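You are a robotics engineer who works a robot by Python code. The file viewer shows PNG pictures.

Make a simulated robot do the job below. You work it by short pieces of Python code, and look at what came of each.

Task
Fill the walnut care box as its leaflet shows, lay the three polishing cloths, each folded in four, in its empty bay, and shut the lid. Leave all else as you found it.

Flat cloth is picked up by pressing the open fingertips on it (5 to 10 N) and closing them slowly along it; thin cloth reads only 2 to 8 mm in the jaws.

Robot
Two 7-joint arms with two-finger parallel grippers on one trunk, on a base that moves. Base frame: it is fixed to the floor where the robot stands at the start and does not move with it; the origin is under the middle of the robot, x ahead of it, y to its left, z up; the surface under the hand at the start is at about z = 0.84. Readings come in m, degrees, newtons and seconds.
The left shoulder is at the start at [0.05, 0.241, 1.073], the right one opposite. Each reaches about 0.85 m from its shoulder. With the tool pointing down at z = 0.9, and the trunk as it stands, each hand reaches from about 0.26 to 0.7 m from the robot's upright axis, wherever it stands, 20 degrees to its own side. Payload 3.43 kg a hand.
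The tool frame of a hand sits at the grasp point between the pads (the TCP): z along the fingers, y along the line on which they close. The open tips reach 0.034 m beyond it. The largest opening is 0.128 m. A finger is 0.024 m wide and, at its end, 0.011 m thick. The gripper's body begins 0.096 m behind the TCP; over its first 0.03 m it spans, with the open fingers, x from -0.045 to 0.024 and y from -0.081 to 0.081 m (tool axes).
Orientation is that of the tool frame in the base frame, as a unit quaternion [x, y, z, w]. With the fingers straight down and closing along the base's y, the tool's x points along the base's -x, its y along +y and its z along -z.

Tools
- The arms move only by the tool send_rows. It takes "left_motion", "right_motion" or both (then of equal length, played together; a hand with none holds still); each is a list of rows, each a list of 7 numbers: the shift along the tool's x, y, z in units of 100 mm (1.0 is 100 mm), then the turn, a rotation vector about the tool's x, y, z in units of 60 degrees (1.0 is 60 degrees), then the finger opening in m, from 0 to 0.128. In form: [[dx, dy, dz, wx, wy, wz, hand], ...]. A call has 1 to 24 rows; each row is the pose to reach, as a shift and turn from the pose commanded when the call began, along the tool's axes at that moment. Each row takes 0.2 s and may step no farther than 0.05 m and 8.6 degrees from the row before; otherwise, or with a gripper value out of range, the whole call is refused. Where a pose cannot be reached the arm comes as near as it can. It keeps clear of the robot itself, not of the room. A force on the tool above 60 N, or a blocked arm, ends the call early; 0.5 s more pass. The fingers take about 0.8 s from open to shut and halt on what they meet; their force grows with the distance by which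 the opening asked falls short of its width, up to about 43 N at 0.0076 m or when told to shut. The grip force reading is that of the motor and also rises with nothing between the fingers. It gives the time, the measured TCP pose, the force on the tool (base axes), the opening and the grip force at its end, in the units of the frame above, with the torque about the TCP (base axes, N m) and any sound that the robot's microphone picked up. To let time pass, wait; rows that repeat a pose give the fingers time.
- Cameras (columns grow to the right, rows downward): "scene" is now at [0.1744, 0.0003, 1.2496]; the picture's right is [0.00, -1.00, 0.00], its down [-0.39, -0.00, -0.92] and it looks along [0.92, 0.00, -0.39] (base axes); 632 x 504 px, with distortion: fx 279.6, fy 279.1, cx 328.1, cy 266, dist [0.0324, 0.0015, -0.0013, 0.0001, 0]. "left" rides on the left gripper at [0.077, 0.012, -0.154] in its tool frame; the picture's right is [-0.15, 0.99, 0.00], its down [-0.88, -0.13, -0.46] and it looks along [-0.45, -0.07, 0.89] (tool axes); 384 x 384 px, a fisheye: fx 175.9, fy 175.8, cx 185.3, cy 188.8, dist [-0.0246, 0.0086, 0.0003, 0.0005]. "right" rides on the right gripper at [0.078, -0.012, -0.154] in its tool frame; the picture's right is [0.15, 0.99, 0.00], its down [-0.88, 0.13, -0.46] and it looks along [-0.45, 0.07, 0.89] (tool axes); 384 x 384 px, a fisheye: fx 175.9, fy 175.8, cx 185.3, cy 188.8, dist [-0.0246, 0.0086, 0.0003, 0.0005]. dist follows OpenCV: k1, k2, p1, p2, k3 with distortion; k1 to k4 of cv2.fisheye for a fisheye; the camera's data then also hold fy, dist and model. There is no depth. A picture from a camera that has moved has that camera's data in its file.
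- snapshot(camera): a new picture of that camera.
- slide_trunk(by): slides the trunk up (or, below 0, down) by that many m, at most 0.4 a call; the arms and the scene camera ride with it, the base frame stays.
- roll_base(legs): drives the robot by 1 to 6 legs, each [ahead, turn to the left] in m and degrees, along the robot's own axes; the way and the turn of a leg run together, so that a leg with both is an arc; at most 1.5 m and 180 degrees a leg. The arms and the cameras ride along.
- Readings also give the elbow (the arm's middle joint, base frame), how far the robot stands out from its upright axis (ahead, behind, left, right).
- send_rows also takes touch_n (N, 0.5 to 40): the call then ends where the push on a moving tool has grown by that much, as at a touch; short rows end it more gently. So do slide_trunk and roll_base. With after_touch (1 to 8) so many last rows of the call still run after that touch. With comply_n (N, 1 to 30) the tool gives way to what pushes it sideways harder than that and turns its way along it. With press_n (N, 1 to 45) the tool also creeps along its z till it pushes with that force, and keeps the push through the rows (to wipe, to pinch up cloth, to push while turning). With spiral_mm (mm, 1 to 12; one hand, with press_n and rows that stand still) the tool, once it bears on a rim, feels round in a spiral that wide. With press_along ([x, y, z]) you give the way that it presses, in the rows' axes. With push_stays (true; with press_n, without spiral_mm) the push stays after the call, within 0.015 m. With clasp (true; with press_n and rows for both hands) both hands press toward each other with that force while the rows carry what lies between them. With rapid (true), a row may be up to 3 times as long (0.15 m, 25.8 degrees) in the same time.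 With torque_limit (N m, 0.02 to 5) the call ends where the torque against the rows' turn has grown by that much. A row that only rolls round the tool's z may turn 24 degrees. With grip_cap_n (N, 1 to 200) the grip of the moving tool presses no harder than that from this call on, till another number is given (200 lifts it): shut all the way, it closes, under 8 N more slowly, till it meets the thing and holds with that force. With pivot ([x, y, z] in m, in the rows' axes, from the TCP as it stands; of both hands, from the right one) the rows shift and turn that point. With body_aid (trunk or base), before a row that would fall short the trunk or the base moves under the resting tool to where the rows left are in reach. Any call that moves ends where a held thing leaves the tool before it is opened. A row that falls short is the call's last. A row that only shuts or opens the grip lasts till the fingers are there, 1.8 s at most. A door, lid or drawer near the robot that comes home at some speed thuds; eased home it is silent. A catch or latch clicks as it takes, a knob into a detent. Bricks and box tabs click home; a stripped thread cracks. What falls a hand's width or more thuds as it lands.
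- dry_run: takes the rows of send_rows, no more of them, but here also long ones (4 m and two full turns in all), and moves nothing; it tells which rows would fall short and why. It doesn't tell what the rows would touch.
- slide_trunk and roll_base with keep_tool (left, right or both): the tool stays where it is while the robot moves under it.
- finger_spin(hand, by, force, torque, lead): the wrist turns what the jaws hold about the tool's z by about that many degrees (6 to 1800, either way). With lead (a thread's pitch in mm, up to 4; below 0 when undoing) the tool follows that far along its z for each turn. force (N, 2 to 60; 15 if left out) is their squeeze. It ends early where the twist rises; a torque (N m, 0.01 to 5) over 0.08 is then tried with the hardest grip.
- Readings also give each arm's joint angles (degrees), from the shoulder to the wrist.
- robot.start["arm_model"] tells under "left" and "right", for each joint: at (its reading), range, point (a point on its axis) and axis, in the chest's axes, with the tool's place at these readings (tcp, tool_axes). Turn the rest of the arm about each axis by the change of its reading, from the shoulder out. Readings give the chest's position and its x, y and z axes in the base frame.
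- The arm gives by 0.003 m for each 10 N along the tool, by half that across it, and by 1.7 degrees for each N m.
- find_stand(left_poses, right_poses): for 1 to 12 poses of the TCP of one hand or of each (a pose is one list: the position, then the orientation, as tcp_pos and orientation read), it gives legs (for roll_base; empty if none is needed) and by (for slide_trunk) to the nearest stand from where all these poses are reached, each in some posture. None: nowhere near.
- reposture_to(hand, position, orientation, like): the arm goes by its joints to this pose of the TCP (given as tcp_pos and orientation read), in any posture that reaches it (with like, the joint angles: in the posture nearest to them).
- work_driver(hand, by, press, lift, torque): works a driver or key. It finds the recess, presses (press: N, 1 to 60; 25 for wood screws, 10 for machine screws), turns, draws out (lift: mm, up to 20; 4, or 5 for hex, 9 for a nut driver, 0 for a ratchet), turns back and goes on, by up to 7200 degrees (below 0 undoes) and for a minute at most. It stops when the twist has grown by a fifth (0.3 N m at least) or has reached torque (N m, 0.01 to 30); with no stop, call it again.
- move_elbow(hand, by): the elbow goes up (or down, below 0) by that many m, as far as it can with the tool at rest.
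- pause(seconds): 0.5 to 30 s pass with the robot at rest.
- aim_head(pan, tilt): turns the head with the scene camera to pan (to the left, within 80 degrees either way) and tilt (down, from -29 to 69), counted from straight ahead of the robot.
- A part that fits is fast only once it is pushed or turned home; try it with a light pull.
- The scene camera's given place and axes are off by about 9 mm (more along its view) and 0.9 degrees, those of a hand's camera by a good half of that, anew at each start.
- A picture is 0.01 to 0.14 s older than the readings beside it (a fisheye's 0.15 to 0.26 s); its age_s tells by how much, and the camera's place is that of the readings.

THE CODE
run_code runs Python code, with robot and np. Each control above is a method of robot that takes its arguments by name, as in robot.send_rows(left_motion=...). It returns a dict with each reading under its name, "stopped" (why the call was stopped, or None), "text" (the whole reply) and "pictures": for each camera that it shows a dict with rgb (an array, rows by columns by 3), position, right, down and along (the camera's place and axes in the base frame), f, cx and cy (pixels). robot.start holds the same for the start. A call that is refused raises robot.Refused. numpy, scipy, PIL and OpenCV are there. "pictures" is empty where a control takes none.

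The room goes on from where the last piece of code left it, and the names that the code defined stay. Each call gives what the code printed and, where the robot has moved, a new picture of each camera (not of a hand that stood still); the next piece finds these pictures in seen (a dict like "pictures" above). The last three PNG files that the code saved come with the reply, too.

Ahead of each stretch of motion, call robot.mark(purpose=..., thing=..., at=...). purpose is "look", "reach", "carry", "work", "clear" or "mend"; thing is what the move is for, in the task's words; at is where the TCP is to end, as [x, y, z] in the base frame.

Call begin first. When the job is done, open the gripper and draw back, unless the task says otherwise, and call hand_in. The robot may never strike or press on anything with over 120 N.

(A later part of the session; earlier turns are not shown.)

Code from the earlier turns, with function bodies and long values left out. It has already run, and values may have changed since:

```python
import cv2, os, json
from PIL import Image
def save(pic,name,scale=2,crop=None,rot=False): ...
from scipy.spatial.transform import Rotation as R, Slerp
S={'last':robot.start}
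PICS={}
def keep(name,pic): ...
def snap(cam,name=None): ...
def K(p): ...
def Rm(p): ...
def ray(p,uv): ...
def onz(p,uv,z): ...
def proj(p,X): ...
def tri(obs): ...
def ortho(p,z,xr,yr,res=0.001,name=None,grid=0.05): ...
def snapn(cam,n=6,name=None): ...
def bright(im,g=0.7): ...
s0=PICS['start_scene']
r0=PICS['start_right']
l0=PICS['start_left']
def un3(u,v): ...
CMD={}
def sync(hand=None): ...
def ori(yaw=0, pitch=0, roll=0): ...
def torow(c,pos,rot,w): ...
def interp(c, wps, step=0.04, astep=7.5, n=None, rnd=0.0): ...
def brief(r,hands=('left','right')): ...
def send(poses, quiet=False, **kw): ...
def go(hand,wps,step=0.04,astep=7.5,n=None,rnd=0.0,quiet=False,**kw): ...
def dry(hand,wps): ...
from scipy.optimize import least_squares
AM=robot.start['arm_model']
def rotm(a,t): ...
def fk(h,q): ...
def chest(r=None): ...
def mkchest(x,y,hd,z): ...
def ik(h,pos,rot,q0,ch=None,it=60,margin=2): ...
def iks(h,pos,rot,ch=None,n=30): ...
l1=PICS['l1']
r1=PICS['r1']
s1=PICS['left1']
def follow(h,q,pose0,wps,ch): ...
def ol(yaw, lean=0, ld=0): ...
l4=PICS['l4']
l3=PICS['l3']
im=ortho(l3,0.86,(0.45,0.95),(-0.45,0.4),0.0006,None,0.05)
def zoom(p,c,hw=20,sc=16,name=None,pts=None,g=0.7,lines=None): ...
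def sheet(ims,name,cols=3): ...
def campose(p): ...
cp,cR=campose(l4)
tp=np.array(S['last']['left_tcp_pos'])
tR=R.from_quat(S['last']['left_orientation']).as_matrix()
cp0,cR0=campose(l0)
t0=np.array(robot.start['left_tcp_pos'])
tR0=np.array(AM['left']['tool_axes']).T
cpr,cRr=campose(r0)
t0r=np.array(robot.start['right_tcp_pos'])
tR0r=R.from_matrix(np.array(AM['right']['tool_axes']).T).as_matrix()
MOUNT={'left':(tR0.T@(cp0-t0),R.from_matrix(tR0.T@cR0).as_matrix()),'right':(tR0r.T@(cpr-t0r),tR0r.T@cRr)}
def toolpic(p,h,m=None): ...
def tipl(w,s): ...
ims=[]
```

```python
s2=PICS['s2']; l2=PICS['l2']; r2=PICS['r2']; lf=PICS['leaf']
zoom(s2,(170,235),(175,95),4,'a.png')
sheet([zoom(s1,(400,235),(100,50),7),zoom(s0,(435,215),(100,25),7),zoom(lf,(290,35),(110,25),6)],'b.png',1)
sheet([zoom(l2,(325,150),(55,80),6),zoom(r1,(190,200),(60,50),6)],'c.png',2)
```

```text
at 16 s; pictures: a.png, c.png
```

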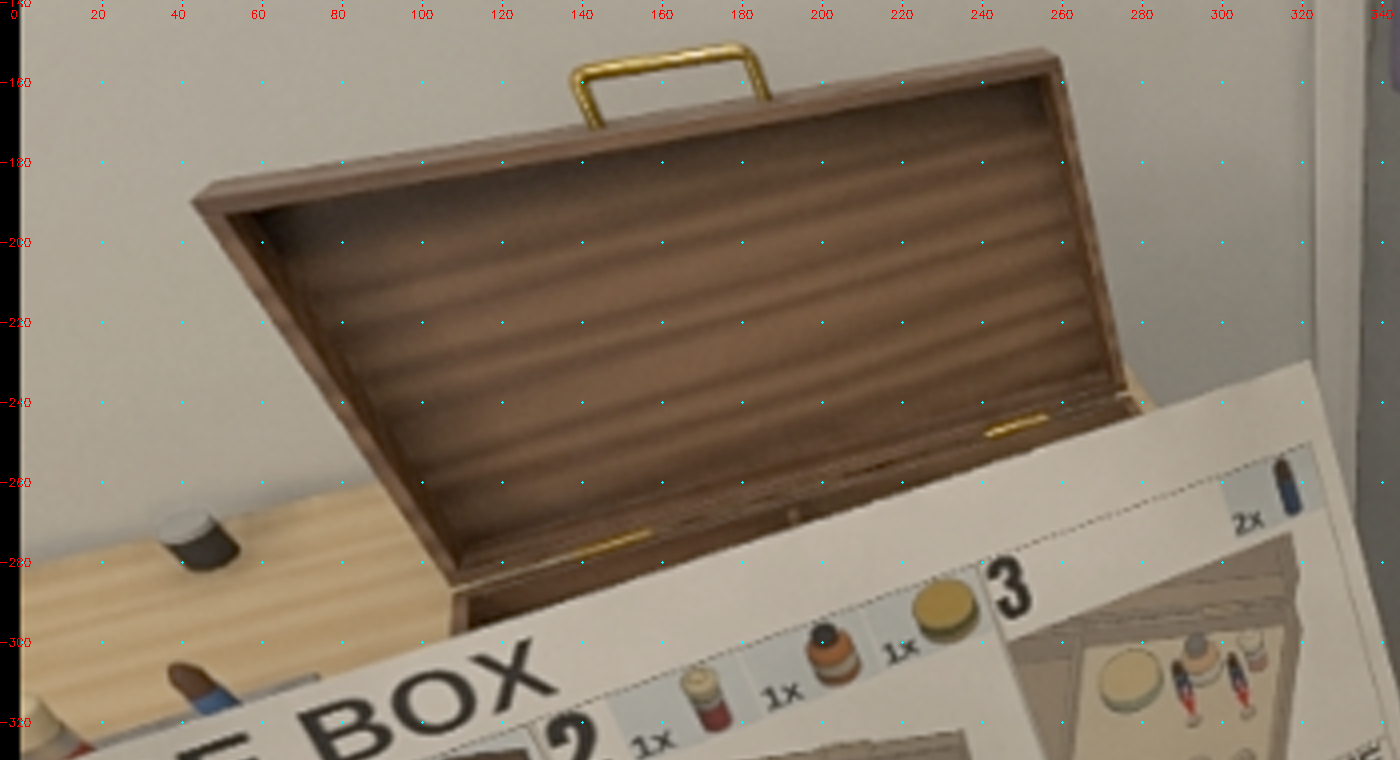

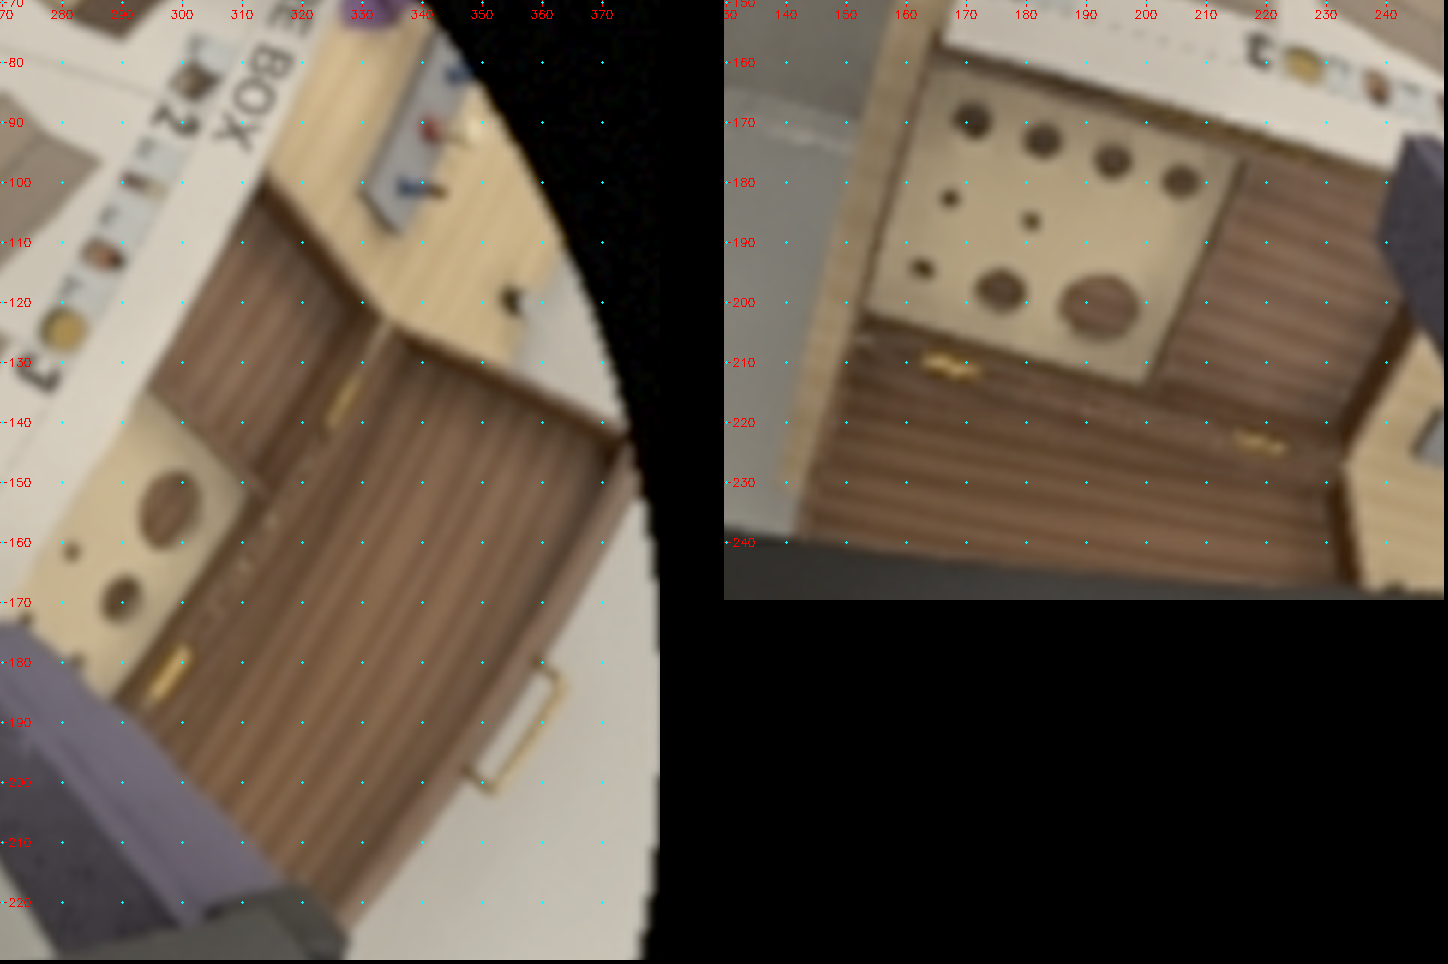

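View /workdir/runs/start0/b.png

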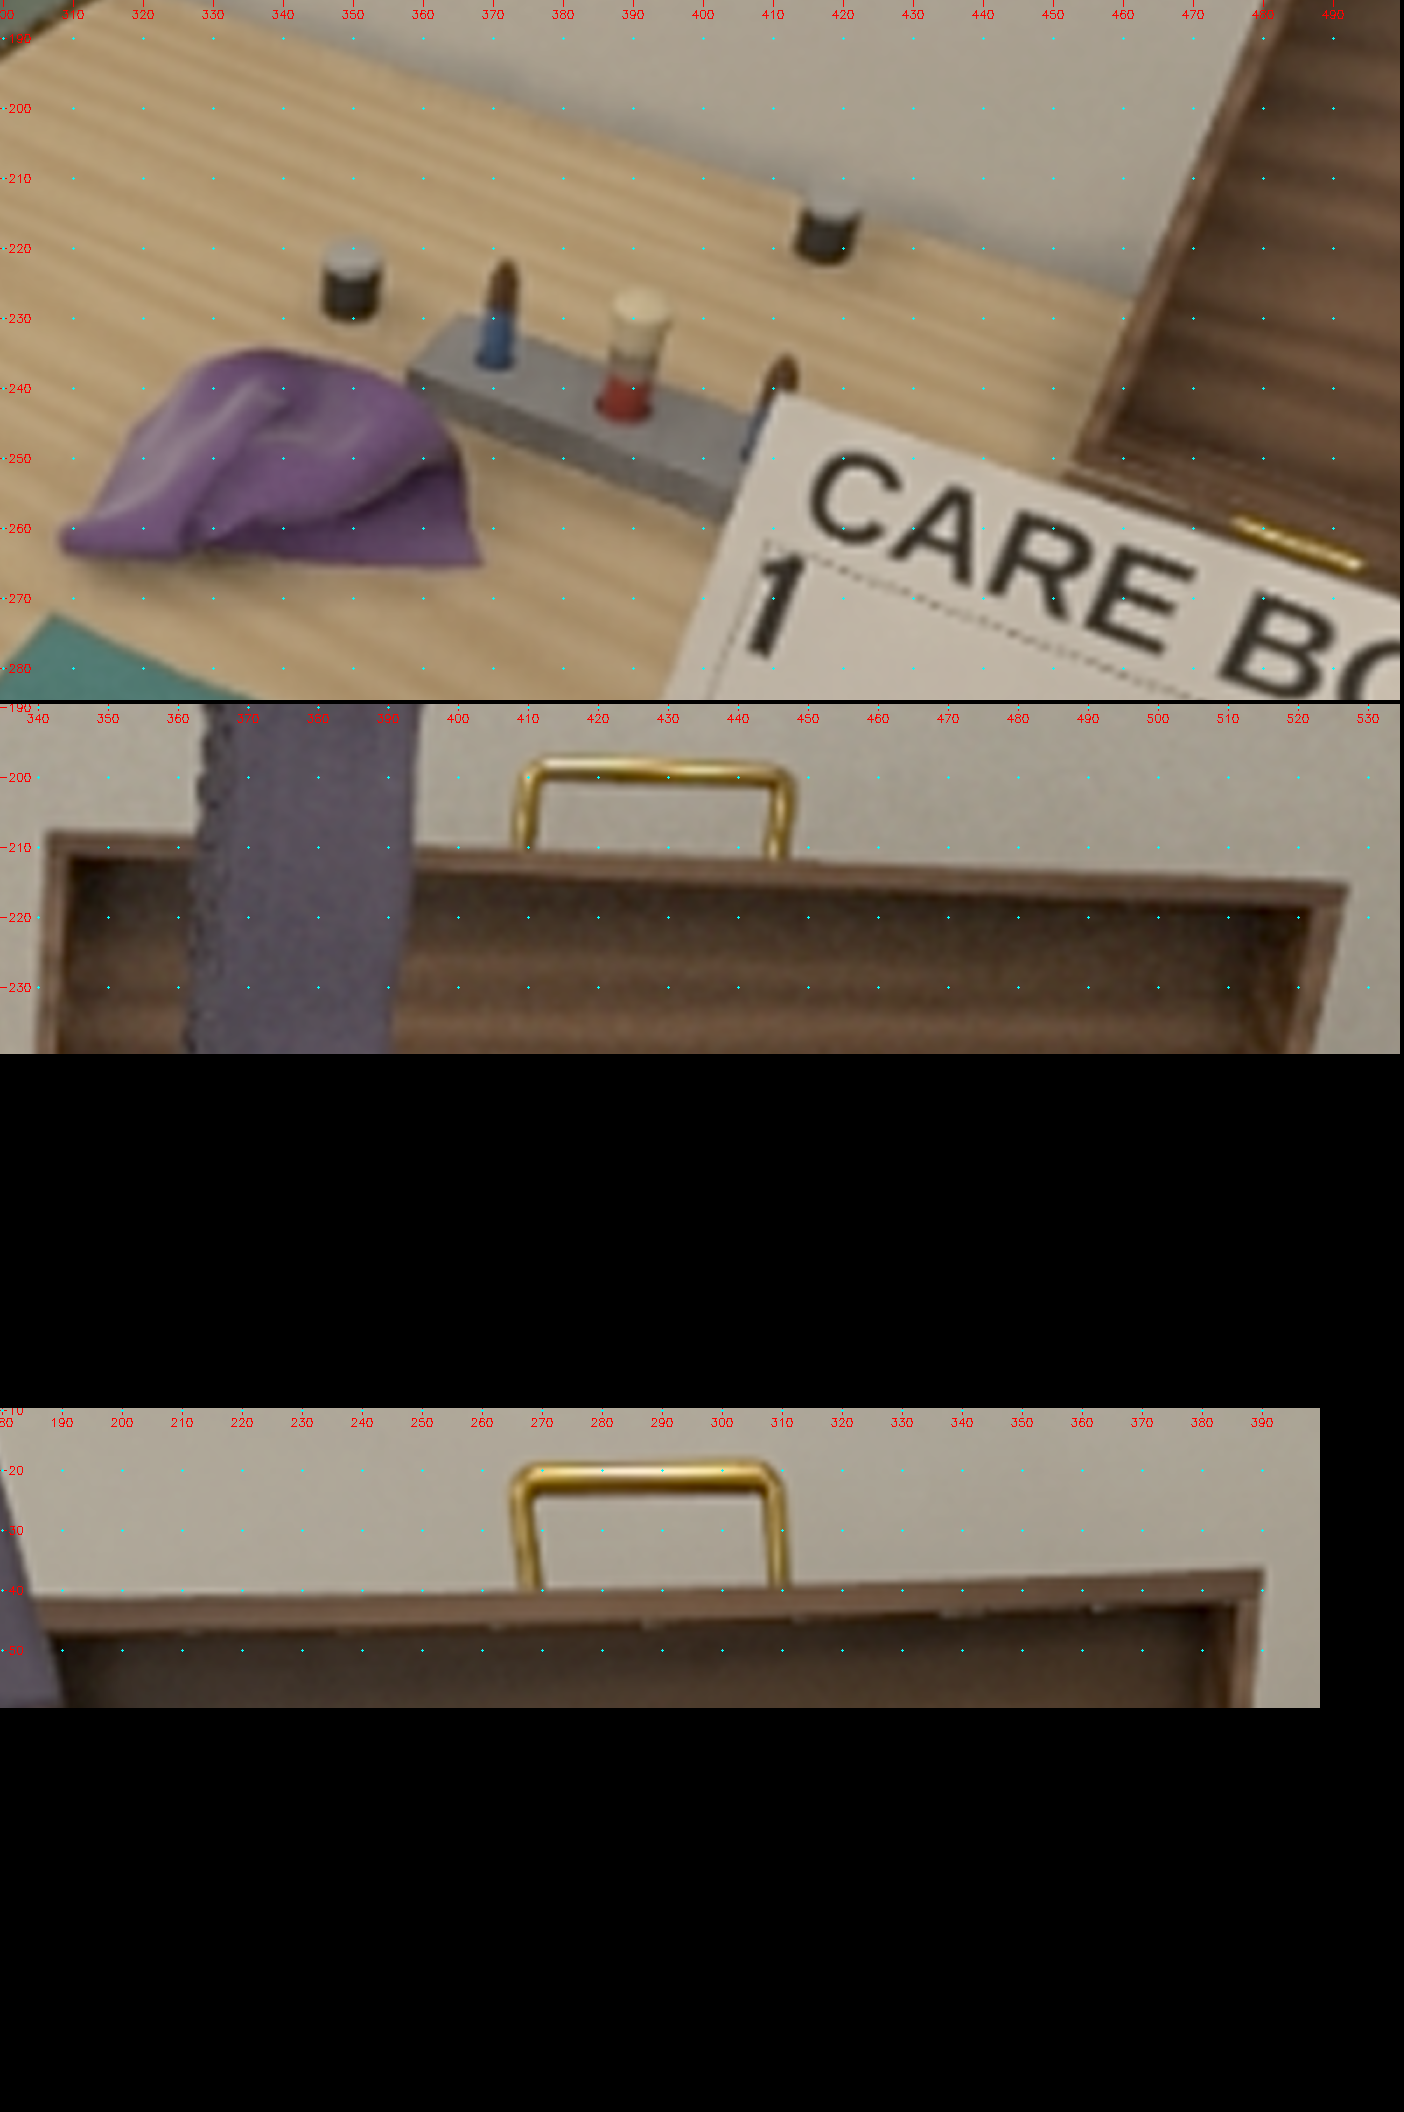

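```python
OBS={
'l3':dict(Hp1=(194.4,120.6),Hp2=(175.5,122.3),Hp3=(156.9,124.9),Hp4=(139.1,128.0),Hs1=(163.7,146.2),Hs2=(143.2,148.7),Htin=(190.9,160.7),Hbot=(165.5,166.7),Hbr=(145.6,169.0),boxFL=(273,102.2),hingeR=(165,188.7),purp=(310.3,135.0),rFR=(287.3,158.2),rBR=(286.7,173.6),rFL=(325.8,157),sR=(294.7,166.3),sL=(320.5,164.3),brB=(308.5,165.5),brT=(316.7,169.8),pad2=(296.5,214),pad1=(334.7,169.7)),
'l4':dict(Htin=(357.3,121.5),Hp1=(361.7,165.3),Hp2=(371.4,158.8),boxFL=(313.5,221.3),hingeL=(317.2,115.4),purp=(230.3,209.0),rBR=(249,141),rFR=(259.3,162.8),rFL=(184.7,199.3),sR=(241.6,158.3),sL=(190.2,183.7),brB=(215.3,171),brT=(216,177.7),pad2=(178,86.8)),
'l2':dict(Htin=(298,154.7),Hbot=(290,169.3),Hs1=(281.7,161.6),hingeL=(326.8,136.7),hingeR=(298,181.9),hanL=(363.3,183.7),hanR=(351.7,201.3),sR=(337.3,101),brB=(341.3,91.3)),
'r1':dict(Hp4=(171,169.7),Hp3=(182.8,173.1),Hp2=(194.4,176.4),Hp1=(205.7,179.8),Hs2=(167.3,182.7),Hs1=(180.9,186.4),Hbr=(162.6,194.4),Hbot=(175.9,198.1),Htin=(192.2,200.8),hingeR=(167.3,210.5),hingeL=(218.8,223.3),leafTL=un3(258,565),leafTR=un3(651,680)),
'l1':dict(leafTL=un3(529,537),leafTR=un3(970,546),Htin=un3(743,489),hingeL=un3(645,440),purp=un3(464,523)),
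's2':dict(lidTL=(42.3,189.7),lidTR=(259.6,154),hanL=(138.3,157.7),hanR=(180.3,151.3),hingeL=(147.3,275.5),hingeR=(248.5,245.7),pad2=(41.5,271),leafTR=(321.7,229.3)),
'left1':dict(lidTL=(491,162.5),hingeL=(484.9,262),purp=(368.7,265.6),pad2=(418.3,213.5),pad1=(350,221.3),brB=(388.7,242.5),brT=(391.3,228.5),sL=(370.3,235.7),leafTL=(410.5,240.3),rFL=(357.6,237.5)),
'start_scene':dict(lidTL=(341,207.7),lidTR=(527.3,215.3),hanL=(410.3,198.7),hanR=(446.7,200),leafTL=(277.5,263)),
'leaf':dict(hanL=(266.3,21.3),hanR=(309,21),lidTR=(390.3,36.3),leafTL=(84.5,110.5),leafTR=(479,85.5))}
CAMOF=lambda n:'scene' if PICS[n]['model']!='fisheye' else ('right' if n[0]=='r' or n=='start_right' else 'left')
FING=[('left',0.0699,-1,1,(157.5,170.8)),('left',0.0699,-1,-1,(161.5,187.8)),('left',0.0699,1,1,(219.5,162.3)),('left',0.0699,1,-1,(221.3,180.3)),('left',0.1281,-1,1,(134,174.7)),('left',0.1281,-1,-1,(138.2,191.3)),('left',0.1281,1,1,(244.3,159.7)),('left',0.1281,1,-1,(244.3,177.5))]
CAL={c:np.zeros(6) for c in('left','right','scene')}
def fix(p,cam,d=None):
    d=CAL[cam] if d is None else d
    cp,cR=campose(p); q=dict(p); q['position']=cp+cR@d[:3]; q['right'],q['down'],q['along']=(cR@R.from_rotvec(d[3:]).as_matrix()).T; return q
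def F(n): return fix(PICS[n],CAMOF(n))
PT={}
WT={}
def ba(verbose=True):
    names=sorted({k for o in OBS.values() for k in o if sum(k in oo for oo in OBS.values())>1})
    X0=np.array([tri([(F(n),o[k]) for n,o in OBS.items() if k in o])[0] for k in names])
    def res(x,show=False):
        d={c:x[6*i:6*i+6] for i,c in enumerate(('left','right','scene'))}; X=dict(zip(names,x[20:].reshape(-1,3))); out=[]
        for n,o in OBS.items():
            ks=[k for k in o if k in X]; p=fix(PICS[n],CAMOF(n),d[CAMOF(n)])
            e=proj(p,[X[k] for k in ks])-np.array([o[k] for k in ks]); out.append(e.ravel()/WT.get(n,0.5))
            if show: print(n,'rms %.2f'%np.sqrt((e**2).mean()),[(k,v.round(1).tolist()) for k,v in zip(ks,e) if np.hypot(*v)>1.0])
        ef=[]
        for h,w,s,t,uv in FING:
            q=fix(toolpic(l4,h),h,d[h]); ef.append(proj(q,[t*(0.0115+x[18]),s*w/2,0.034+x[19]])[0]-uv)
        if show: print('fingers',np.array(ef).round(1).tolist(),x[18:20])
        out.append(np.ravel(ef)/0.5); out.append(x[18:20]/0.001)
        for c,sg in(('left',1),('right',1),('scene',1.8)): out.append(d[c]/(sg*np.array([.004]*3+[.007]*3)))
        hz=np.array([X[k][2] for k in X if k[0]=='H']); out.append((hz-hz.mean())/0.0002)
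        return np.concatenate(out)
    sol=least_squares(res,np.r_[CAL['left'],CAL['right'],CAL['scene'],0,0,X0.ravel()],loss='soft_l1',x_scale=0.001)
    for i,c in enumerate(('left','right','scene')): CAL[c]=sol.x[6*i:6*i+6]; print(c,CAL[c][:3]*1000,np.degrees(CAL[c][3:]))
    res(sol.x,verbose); PT.update(zip(names,sol.x[20:].reshape(-1,3)))
ba()
for k,v in PT.items(): print(k,v)
```

```text
left [-6.7228 -1.681   3.304 ] [-0.3085  0.2792 -0.0817]
right [0.1508 1.3713 7.6699] [-0.0286  0.0656  0.7782]
scene [ 0.6695 -0.3094 17.314 ] [-0.2622 -0.551  -0.7652]
l3 rms 0.60 [('Htin', [0.0, 1.4]), ('hingeR', [-3.2, 0.5])]
l4 rms 0.77 [('Htin', [0.5, 1.9]), ('Hp1', [-0.6, 1.9]), ('Hp2', [-0.5, 2.2]), ('pad2', [0.1, -1.8])]
l2 rms 0.34 []
r1 rms 0.33 [('hingeR', [1.4, 0.2])]
l1 rms 0.48 [('hingeL', [1.3, 0.2])]
s2 rms 0.42 [('hingeL', [1.0, -0.5])]
left1 rms 0.45 [('lidTL', [-1.3, 1.3])]
start_scene rms 0.30 []
leaf rms 0.33 []
fingers [[0.1, -0.2], [-0.0, 0.1], [0.1, 0.1], [-0.5, -0.0], [-0.4, -0.3], [0.1, -0.3], [0.0, -0.0], [0.2, -0.2]] [-0.0004 -0.0017]
Hbot [ 0.7226 -0.3047  0.8549]
Hbr [ 0.7119 -0.363   0.8549]
Hp1 [ 0.6204 -0.1935  0.8549]
Hp2 [ 0.6114 -0.242   0.8549]
Hp3 [ 0.6023 -0.2901  0.8549]
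Hp4 [ 0.5942 -0.339   0.8549]
Hs1 [ 0.6642 -0.2908  0.8549]
Hs2 [ 0.6533 -0.3481  0.8549]
Htin [ 0.7288 -0.2325  0.8549]
boxFL [0.6099 0.0194 0.8888]
brB [0.8335 0.1538 0.8558]
brT [0.832  0.154  0.9045]
hanL [ 0.8607 -0.1831  1.1274]
hanR [ 0.8456 -0.2608  1.1276]
hingeL [ 0.8155 -0.0934  0.8851]
hingeR [ 0.7721 -0.3295  0.8865]
leafTL [0.5238 0.0702 1.1018]
leafTR [ 0.4656 -0.3477  1.1016]
lidTL [ 0.8607 -0.0222  1.1061]
lidTR [ 0.7952 -0.4145  1.1043]
pad1 [0.8799 0.2935 0.8615]
pad2 [1.0194 0.107  0.8608]
purp [0.7345 0.1787 0.8369]
rBR [0.8443 0.0614 0.8521]
rFL [0.8193 0.245  0.8546]
rFR [0.793  0.0674 0.8487]
sL [0.8412 0.213  0.8568]
sR [0.8245 0.094  0.8556]
at 16 s; pictures: none, as the robot has not moved
```

```python
p=snapn('left',4); print(p['position'],l4['position'],p['right'],l4['right'],p['age_s'],l4['age_s'])
a=cv2.cvtColor(p['rgb'],cv2.COLOR_RGB2GRAY).astype(np.float32); b=cv2.cvtColor(l4['rgb'],cv2.COLOR_RGB2GRAY).astype(np.float32)
for c in [(357,125),(178,87),(240,158),(285,62),(313,215)]:
    sl=np.s_[c[1]-16:c[1]+16,c[0]-16:c[0]+16]; print(c,cv2.phaseCorrelate(b[sl].copy(),a[sl].copy(),cv2.createHanningWindow((32,32),cv2.CV_32F)))
zoom(l4,(178,87),12,20,'a.png',pts=proj(F('l4'),PT['pad2']))
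```

```text
[0.8998 0.1046 1.2114] [0.8998 0.1046 1.2114] [-0.6035 -0.7821 -0.1551] [-0.6035 -0.7821 -0.1551] 0.19 0.19
(357, 125) ((-0.04494356439768055, 0.019776916093714902), 0.9948622835800052)
(178, 87) ((-0.031036713035895502, 0.04391689765963491), 0.9494608612731099)
(240, 158) ((-0.023529417878890513, -0.06353624159315174), 0.8995937360450625)
(285, 62) ((-0.11957522425135636, -0.06266337495695495), 0.9493133564246818)
(313, 215) ((0.07873438623150975, 0.0221183964208862), 0.9545201072469354)
at 16 s; pictures: a.png
```

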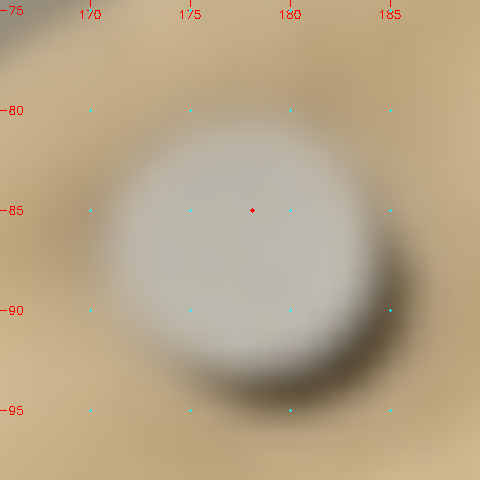

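```python
OBS['l3'].pop('hingeR'); OBS['l4']['pad2']=(177.5,86.5)
PP={}
def F(n): 
    p=fix(PICS[n],CAMOF(n)); return fix(p,None,PP[n]) if n in PP else p
def ba(verbose=True,sp=0.0007,sr=0.002):
    names=sorted({k for o in OBS.values() for k in o if sum(k in oo for oo in OBS.values())>1}); pn=list(OBS); m=20+6*len(pn)
    X0=np.array([tri([(F(n),o[k]) for n,o in OBS.items() if k in o])[0] for k in names])
    def res(x,show=False):
        d={c:x[6*i:6*i+6] for i,c in enumerate(('left','right','scene'))}; X=dict(zip(names,x[m:].reshape(-1,3))); out=[]
        for j,(n,o) in enumerate(OBS.items()):
            dp=x[20+6*j:26+6*j]
            ks=[k for k in o if k in X]; p=fix(fix(PICS[n],CAMOF(n),d[CAMOF(n)]),None,dp)
            e=proj(p,[X[k] for k in ks])-np.array([o[k] for k in ks]); out.append(e.ravel()/WT.get(n,0.4)); out.append(dp/np.array([sp]*3+[sr]*3))
            if show: print(n,'rms %.2f'%np.sqrt((e**2).mean()),(dp[:3]*1000).round(1),np.degrees(dp[3:]).round(2),[(k,v.round(1).tolist()) for k,v in zip(ks,e) if np.hypot(*v)>1.0])
        ef=[]
        for h,w,s,t,uv in FING:
            q=fix(toolpic(l4,h),h,d[h]); ef.append(proj(q,[t*(0.0115+x[18]),s*w/2,0.034+x[19]])[0]-uv)
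        if show: print('fingers',np.array(ef).round(1).tolist(),x[18:20])
        out.append(np.ravel(ef)/0.5); out.append(x[18:20]/0.001)
        for c,sg in(('left',1),('right',1),('scene',1.8)): out.append(d[c]/(sg*np.array([.004]*3+[.007]*3)))
        hz=np.array([X[k][2] for k in X if k[0]=='H']); out.append((hz-hz.mean())/0.0002)
        return np.concatenate(out)
    sol=least_squares(res,np.r_[CAL['left'],CAL['right'],CAL['scene'],0,0,np.zeros(6*len(pn)),X0.ravel()],x_scale=0.001,max_nfev=30)
    for i,c in enumerate(('left','right','scene')): CAL[c]=sol.x[6*i:6*i+6]; print(c,CAL[c][:3]*1000,np.degrees(CAL[c][3:]))
    for j,n in enumerate(pn): PP[n]=sol.x[20+6*j:26+6*j]
    res(sol.x,verbose); PT.update(zip(names,sol.x[m:].reshape(-1,3)))
ba(sp=0.002,sr=0.01)
for k,v in PT.items(): print(k,v)
```

```text
left [-5.7412 -0.9431  3.8591] [ 0.0677 -0.005  -0.0218]
right [-0.9564  1.9385  3.9233] [0.0272 0.0451 0.1601]
scene [-0.5719 -0.2936 16.4421] [-0.2755 -0.3347 -0.391 ]
l3 rms 0.20 [0.9 1.7 0.1] [-0.2   0.05 -0.21] []
l4 rms 0.11 [1.3 0.5 0.5] [ 0.4  -0.2   0.89] []
l2 rms 0.16 [-0.9  0.6 -1. ] [-0.32  0.17 -0.22] []
r1 rms 0.15 [-0.2  0.5  1. ] [0.06 0.09 0.33] []
l1 rms 0.32 [-1.2 -1.3 -0.8] [-0.21  0.36 -0.35] []
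s2 rms 0.25 [ 1.8 -1.1 -1.1] [-0.24 -0.04 -0.24] []
left1 rms 0.23 [ 1.4 -0.9  2.1] [-0.11 -0.22 -0.09] []
start_scene rms 0.22 [-1.4  0.7  0.2] [0.12 0.12 0.05] []
leaf rms 0.21 [-1.8  1.2  0.1] [ 0.05 -0.07  0.04] []
fingers [[0.2, -0.0], [0.1, 0.3], [-0.0, 0.1], [-0.5, 0.0], [-0.2, -0.2], [0.3, -0.1], [-0.1, -0.1], [0.1, -0.2]] [-0.0004 -0.0007]
Hbot [ 0.7233 -0.3052  0.8539]
Hbr [ 0.7132 -0.364   0.8539]
Hp1 [ 0.62   -0.193   0.8539]
Hp2 [ 0.611  -0.2418  0.8539]
Hp3 [ 0.603  -0.291   0.8539]
Hp4 [ 0.595  -0.3402  0.8539]
Hs1 [ 0.6648 -0.2914  0.8539]
Hs2 [ 0.6543 -0.3491  0.8539]
Htin [ 0.7272 -0.2322  0.8539]
boxFL [0.6099 0.0223 0.8852]
brB [0.8348 0.1535 0.8525]
brT [0.8331 0.1535 0.9018]
hanL [ 0.8549 -0.1841  1.1283]
hanR [ 0.8398 -0.2615  1.1282]
hingeL [ 0.8124 -0.0934  0.885 ]
hingeR [ 0.7798 -0.3346  0.8775]
leafTL [0.5206 0.0701 1.1035]
leafTR [ 0.4662 -0.3495  1.0999]
lidTL [ 0.8584 -0.0242  1.1064]
lidTR [ 0.7901 -0.4147  1.1041]
pad1 [0.8803 0.2928 0.8594]
pad2 [1.0197 0.1051 0.8591]
purp [0.7363 0.1799 0.8325]
rBR [0.8445 0.0603 0.8514]
rFL [0.8223 0.2454 0.8502]
rFR [0.7935 0.0671 0.8473]
sL [0.8437 0.2128 0.8528]
sR [0.825  0.0934 0.8536]
at 16 s; pictures: none, as the robot has not moved
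```

```python
r=robot.pause(seconds=0.5); S['last']=r; brief(r,['left'])
p=snapn('left',4); print(p['position'],l4['position'],p['right'],l4['right'],p['age_s'],l4['age_s'])
a=cv2.cvtColor(p['rgb'],cv2.COLOR_RGB2GRAY).astype(np.float32)
for c in [(357,125),(178,87),(240,158),(285,62),(313,215)]:
    sl=np.s_[c[1]-16:c[1]+16,c[0]-16:c[0]+16]; print(c,cv2.phaseCorrelate(b[sl].copy(),a[sl].copy(),cv2.createHanningWindow((32,32),cv2.CV_32F)))
```

```text
t 16.7 stopped None
left [0.87, 0.1589, 1.0496] [0.96, -0.259, 0.095, -0.046] F [-0.1, -1.1, 1.1] T [-0.22, 0.17, -0.03] w 0.0699 g 0.0 q [118.5, 103.8, -95.4, 66.1, -112.4, 97.3, -8.3] elb [0.549, 0.246, 1.196]
[0.899  0.1046 1.2113] [0.8998 0.1046 1.2114] [-0.6056 -0.7798 -0.1583] [-0.6035 -0.7821 -0.1551] 0.201 0.19
(357, 125) ((1.254902710294676, 3.2033331056064807), 0.564153254032135)
(178, 87) ((1.8015905659205274, 0.6776756498710839), 0.8896752269938588)
(240, 158) ((1.0800227728065774, 1.713582161272818), 0.8957311101257801)
(285, 62) ((1.9129206411485349, 1.1791735190158832), 0.7024601008743048)
(313, 215) ((-0.04692645291389752, 1.2030272982209187), 1.284420995041728)
at 17 s; pictures: scene
```

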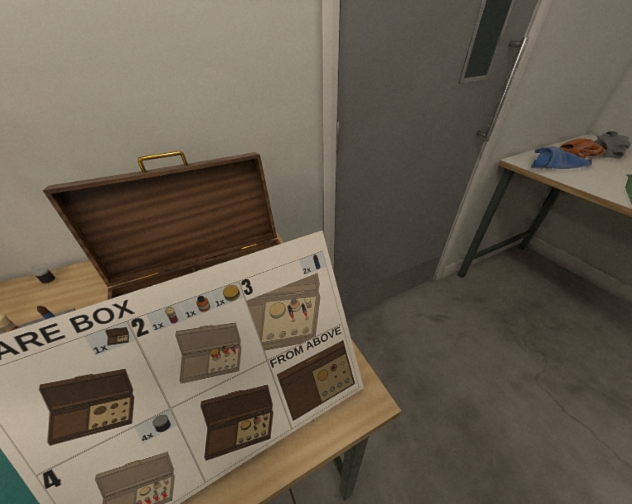

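```python
keep('l4b',p)
def track(n0,n1,pts):
    g=lambda n:cv2.cvtColor(PICS[n]['rgb'],cv2.COLOR_RGB2GRAY)
    a=np.array(list(pts.values()),np.float32).reshape(-1,1,2)
    b,st,er=cv2.calcOpticalFlowPyrLK(g(n0),g(n1),a,None,winSize=(13,13),maxLevel=1)
    return {k:tuple(v[0].astype(float)) for k,v in zip(pts,b)}
OBS['l4b']=track('l4','l4b',OBS.pop('l4')); OBS['r1'].pop('hingeR')
ba(sp=0.001,sr=0.003)
for k in('hanL','hanR','hingeL','hingeR','lidTL','lidTR','boxFL','Htin','Hp1','Hp4','purp','pad2'): print(k,PT[k])
def look(name,cam='left',n=3,wait=True):
    if wait:
        r=robot.pause(seconds=0.5); S['last']=r
    return snapn(cam,n,name)
sync()
TH=-9.7; U=np.array([np.cos(np.radians(TH)),np.sin(np.radians(TH)),0]); V=np.array([-U[1],U[0],0]); Z=np.array([0,0,1.])
han=(PT['hanL']+PT['hanR'])/2
o=ol(TH+180,18,TH)
W=[([0.86,0.13,1.17],ol(160,24,0)),([0.84,-0.05,1.21],ol(TH+180,24,TH)),(han-o.apply([0,0,0.075]),o),(han-o.apply([0,0,0.021]),o)]
dry('left',W); q=follow('left',np.array(S['last']['left_joint angles']),CMD['left'][:2],W,chest())
```

```text
left [-6.7279 -1.4211  3.5458] [-0.0923  0.2772 -0.1677]
right [0.5943 1.9965 5.6069] [0.074  0.1139 0.4069]
scene [ 0.3433 -0.1857 16.5175] [-0.2726 -0.5507 -0.586 ]
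l3 rms 0.26 [0.2 0.4 0.1] [-0.04  0.02 -0.03] []
l2 rms 0.19 [-0.3  0.2 -0.3] [-0.1   0.01 -0.09] []
r1 rms 0.15 [0.  0.1 0.4] [0.01 0.02 0.07] []
l1 rms 0.35 [-0.1 -0.4 -0.3] [-0.    0.09 -0.13] []
s2 rms 0.26 [ 0.7 -0.1 -0.2] [-0.1   0.03 -0.1 ] []
left1 rms 0.31 [ 0.5 -0.2  0.8] [-0.05 -0.07 -0.01] []
start_scene rms 0.28 [-0.5  0.  -0.2] [0.09 0.07 0.09] []
leaf rms 0.22 [-0.7  0.3 -0. ] [ 0.04 -0.06 -0.01] []
l4b rms 0.21 [ 0.5 -0.1 -0.2] [0.11 0.   0.13] []
fingers [[0.3, -0.1], [0.1, 0.2], [0.0, 0.2], [-0.6, 0.1], [-0.2, -0.3], [0.3, -0.3], [-0.1, 0.1], [0.0, -0.0]] [-0.0004 -0.0008]
hanL [ 0.8548 -0.1823  1.1288]
hanR [ 0.8398 -0.2596  1.1288]
hingeL [ 0.8092 -0.0921  0.8881]
hingeR [ 0.7746 -0.3306  0.8836]
lidTL [ 0.8567 -0.0229  1.1075]
lidTR [ 0.791  -0.4128  1.1049]
boxFL [0.6087 0.0203 0.8879]
Htin [ 0.7248 -0.2309  0.8573]
Hp1 [ 0.6177 -0.1922  0.8574]
Hp4 [ 0.5934 -0.3382  0.8573]
purp [0.7332 0.1795 0.8358]
pad2 [1.0151 0.1056 0.8626]
every row is in reach
[0.86 0.13 1.17] q [ 123.  102.  -81.   79. -122.  108.    6.] e 0.0 elb [0.554 0.24  1.201]
[ 0.84 -0.05  1.21] q [ 122.   83.  -86.   78. -112.  107.   39.] e 0.0 elb [0.592 0.16  1.255]
[ 0.8245 -0.217   1.2002] q [ 114.   56.  -89.   52. -106.  102.   45.] e 0.0 elb [0.596 0.02  1.301]
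[ 0.8409 -0.2198  1.1488] q [ 108.   58.  -90.   53. -105.   96.   45.] e 0.0 elb [0.601 0.023 1.28 ]
at 17 s; pictures: scene
```

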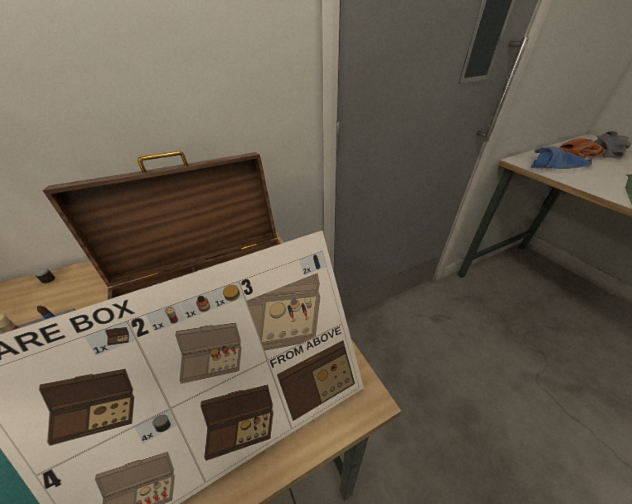

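```python
robot.mark(purpose='reach',thing='lid handle of the care box',at=(han-o.apply([0,0,0.021])).tolist())
r=go('left',[([0.86,0.13,1.17],ol(160,24,0),0.085),([0.845,-0.04,1.205],ol(TH+180,22,TH),0.11),(han-o.apply([0,0,0.075]),o,0.115)],rnd=1.2)
p=look('l5'); keep('s5',snapn('scene',3))
save(bright(p['rgb']),'l.png',3)
zoom(F('l5'),proj(F('l5'),han)[0],50,8,'a.png',pts=proj(F('l5'),[PT['hanL'],PT['hanR']]))
```

```text
t 19.7 stopped None
left [0.8252, -0.2161, 1.2017] [0.984, -0.081, 0.158, 0.014] F [-0.3, 1.0, -2.2] T [-0.27, -0.25, -0.02] w 0.1151 g 0.1 q [113.1, 55.5, -87.4, 52.0, -107.2, 102.8, 45.1] elb [0.596, 0.019, 1.299]
  > left joints allow a turn about the tool's z of: [210.0, -130.0]
at 20 s; pictures: scene, left, l.png, a.png
```

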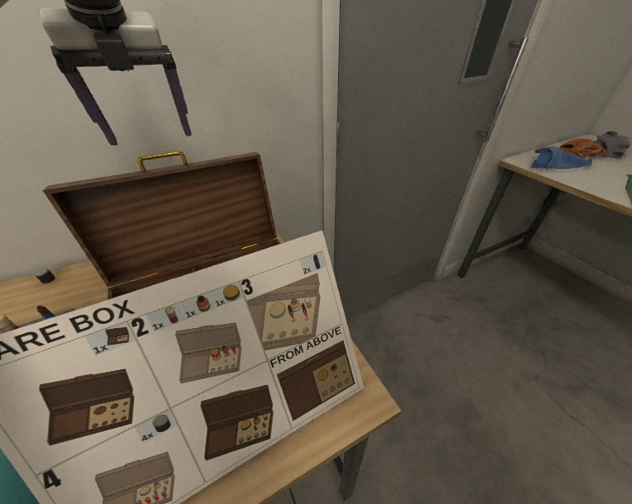

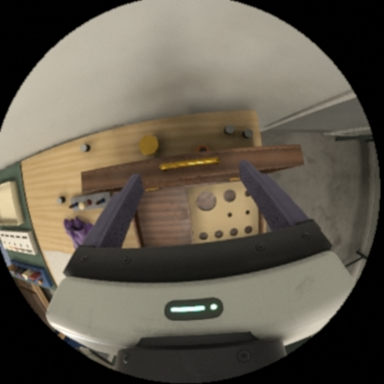

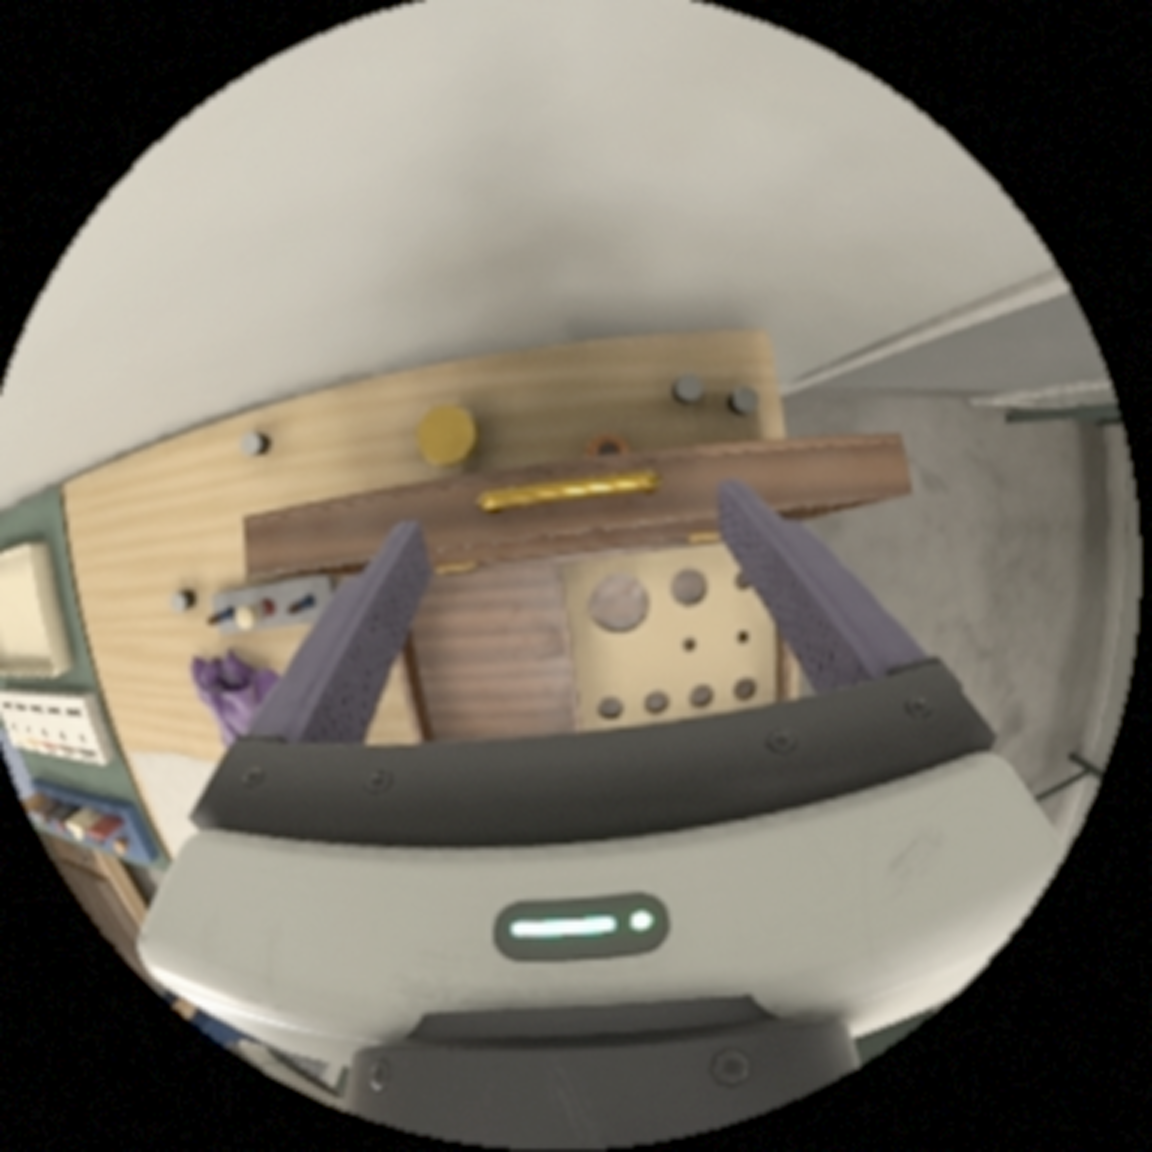

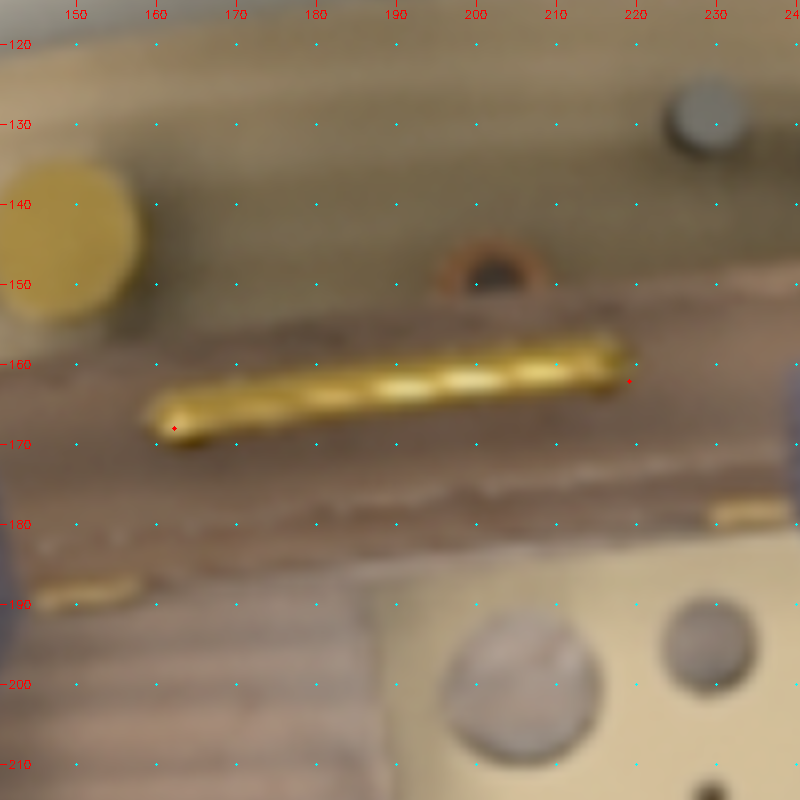

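```python
def blob(n,uv,hw=8,dark=True):
    g=cv2.cvtColor(PICS[n]['rgb'],cv2.COLOR_RGB2GRAY).astype(float); x,y=int(round(uv[0])),int(round(uv[1]))
    w=g[y-hw:y+hw+1,x-hw:x+hw+1]; yy,xx=np.mgrid[-hw:hw+1,-hw:hw+1]; rr=np.hypot(xx,yy)
    bg=np.median(w[(rr>hw-1.5)&(rr<=hw)]); fg=np.median(w[rr<=1.5]); m=np.clip(((w-bg)/(fg-bg)-0.25)/0.5,0,1)*(rr<=hw)
    return (x+(m*xx).sum()/m.sum(),y+(m*yy).sum()/m.sum())
o5={}
for k,hw in dict(Hp1=7,Hp2=7,Hp3=7,Hp4=7,Hs1=5,Hs2=5,Hbot=9,Htin=13).items():
    e=proj(F('l5'),PT[k])[0]; o5[k]=blob('l5',e,hw); print(k,e,np.array(o5[k]))
o5.update(hanL=(161.8,166.8),hanR=(217.5,160),hingeL=(151.7,189),pad2=(84.3,147.2),pad1=(60,200),tinT=(148.3,144.6))
OBS['l5']=o5; OBS['l4b']['tinT']=track('l4','l4b',{'a':(285.8,60)})['a']
ba(sp=0.001,sr=0.003)
for k in('hanL','hanR','hingeL','hingeR','Htin','Hp1','Hp4','pad1','pad2','tinT'): print(k,PT[k])
uv=lambda X:(round(float(np.array(X)@U),3),round(float(np.array(X)@V),3))
pads=onz(F('l5'),[(229.2,129),(247.2,133.3)],0.862); bot=onz(F('l5'),[(202.5,149.3)],0.89)[0]
print(pads,[uv(x) for x in pads],bot,uv(bot),uv(PT['tinT']))
print('table back',[uv(x) for x in onz(F('l5'),[(255,110),(21,160),(150,122)],0.836)])
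for ln in(20,30):
    print(robot.find_stand(left_poses=[[*(x+[0,0,0.01]),*ol(150,ln,-20).as_quat()] for x in pads])['text'])
    print(robot.find_stand(right_poses=[[*(x+[0,0,0.01]),*ol(150,ln,-20).as_quat()] for x in pads])['text'])
save(bright(PICS['r2']['rgb']),'a.png',7,(190,0,384,170),rot=True)
```

```text
Hp1 [203.677  236.0324] [202.9576 236.5541]
Hp2 [218.9625 234.2873] [218.55   234.8715]
Hp3 [234.0399 231.78  ] [233.6337 233.0706]
Hp4 [248.5482 229.2698] [248.2358 229.9591]
Hs1 [230.0201 214.5498] [229.3163 214.463 ]
Hs2 [247.7688 212.0685] [247.269  211.8735]
Hbot [229.7927 195.6793] [229.3748 195.217 ]
Htin [206.5398 201.3003] [204.9079 199.9492]
left [-5.7692 -1.4214  3.3292] [-0.0943  0.0732 -0.317 ]
right [0.8327 2.9251 5.3687] [0.1555 0.1332 0.3244]
scene [-0.3454 -0.0499 17.1724] [-0.387  -0.5934 -0.6152]
l3 rms 0.33 [1.4 0.4 0.6] [-0.04  0.19 -0.11] []
l2 rms 0.22 [-0.2  0.4 -0.6] [-0.05  0.13 -0.03] []
r1 rms 0.17 [0.1 0.2 0.3] [0.03 0.02 0.06] []
l1 rms 0.38 [ 0.2 -0.6  0.2] [ 0.06  0.28 -0.12] []
s2 rms 0.25 [ 0.7 -0.1 -0.3] [-0.09  0.05 -0.12] []
left1 rms 0.32 [ 0.5 -0.3  1.1] [-0.01 -0.06 -0.02] []
start_scene rms 0.31 [-0.5  0.1 -0.1] [0.07 0.04 0.12] []
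leaf rms 0.20 [-0.7  0.3 -0.3] [-0.   -0.06 -0.02] []
l4b rms 0.97 [ 2.2 -1.7  2.6] [-0.44 -0.01  0.15] [('hingeL', [-0.1, -1.0]), ('pad2', [-0.6, -1.0]), ('tinT', [2.2, 4.3])]
l5 rms 1.40 [ 0.4  0.9 -3.7] [ 0.5  -0.1  -0.08] [('Htin', [1.0, 1.7]), ('hingeL', [0.4, 1.4]), ('pad2', [0.1, 1.4]), ('tinT', [-2.0, -6.5])]
fingers [[0.1, -0.2], [-0.1, 0.1], [-0.2, 0.3], [-0.8, 0.2], [-0.3, -0.4], [0.2, -0.4], [-0.2, 0.3], [-0.1, 0.1]] [-0.0004 -0.0008]
hanL [ 0.8585 -0.1816  1.1261]
hanR [ 0.8449 -0.2597  1.1258]
hingeL [ 0.81   -0.0907  0.8861]
hingeR [ 0.7766 -0.3301  0.8806]
Htin [ 0.7273 -0.2289  0.8532]
Hp1 [ 0.618  -0.1905  0.8533]
Hp4 [ 0.5942 -0.3382  0.8533]
pad1 [0.8786 0.2954 0.8587]
pad2 [1.0136 0.1066 0.8615]
tinT [ 0.9825 -0.0955  0.7758]
[[ 0.9176 -0.3575  0.862 ]
 [ 0.8919 -0.4083  0.862 ]] [(0.965, -0.198), (0.948, -0.252)] [ 0.8788 -0.2608  0.89  ] (0.91, -0.109) (0.985, 0.071)
table back [(1.029, -0.302), (1.034, 0.723), (1.024, 0.039)]
legs: [[0.0, -12.5], [0.6915, 0.0], [0.0, 12.5]]
by: 0.0
legs: [[0.0, 9.5], [0.9124, 0.0], [0.0, -99.5]]
by: 0.0
legs: [[0.0, -12.5], [0.6915, 0.0], [0.0, 12.5]]
by: 0.0
legs: [[0.0, 9.5], [0.9124, 0.0], [0.0, -99.5]]
by: 0.0
at 20 s; pictures: scene, a.png
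```

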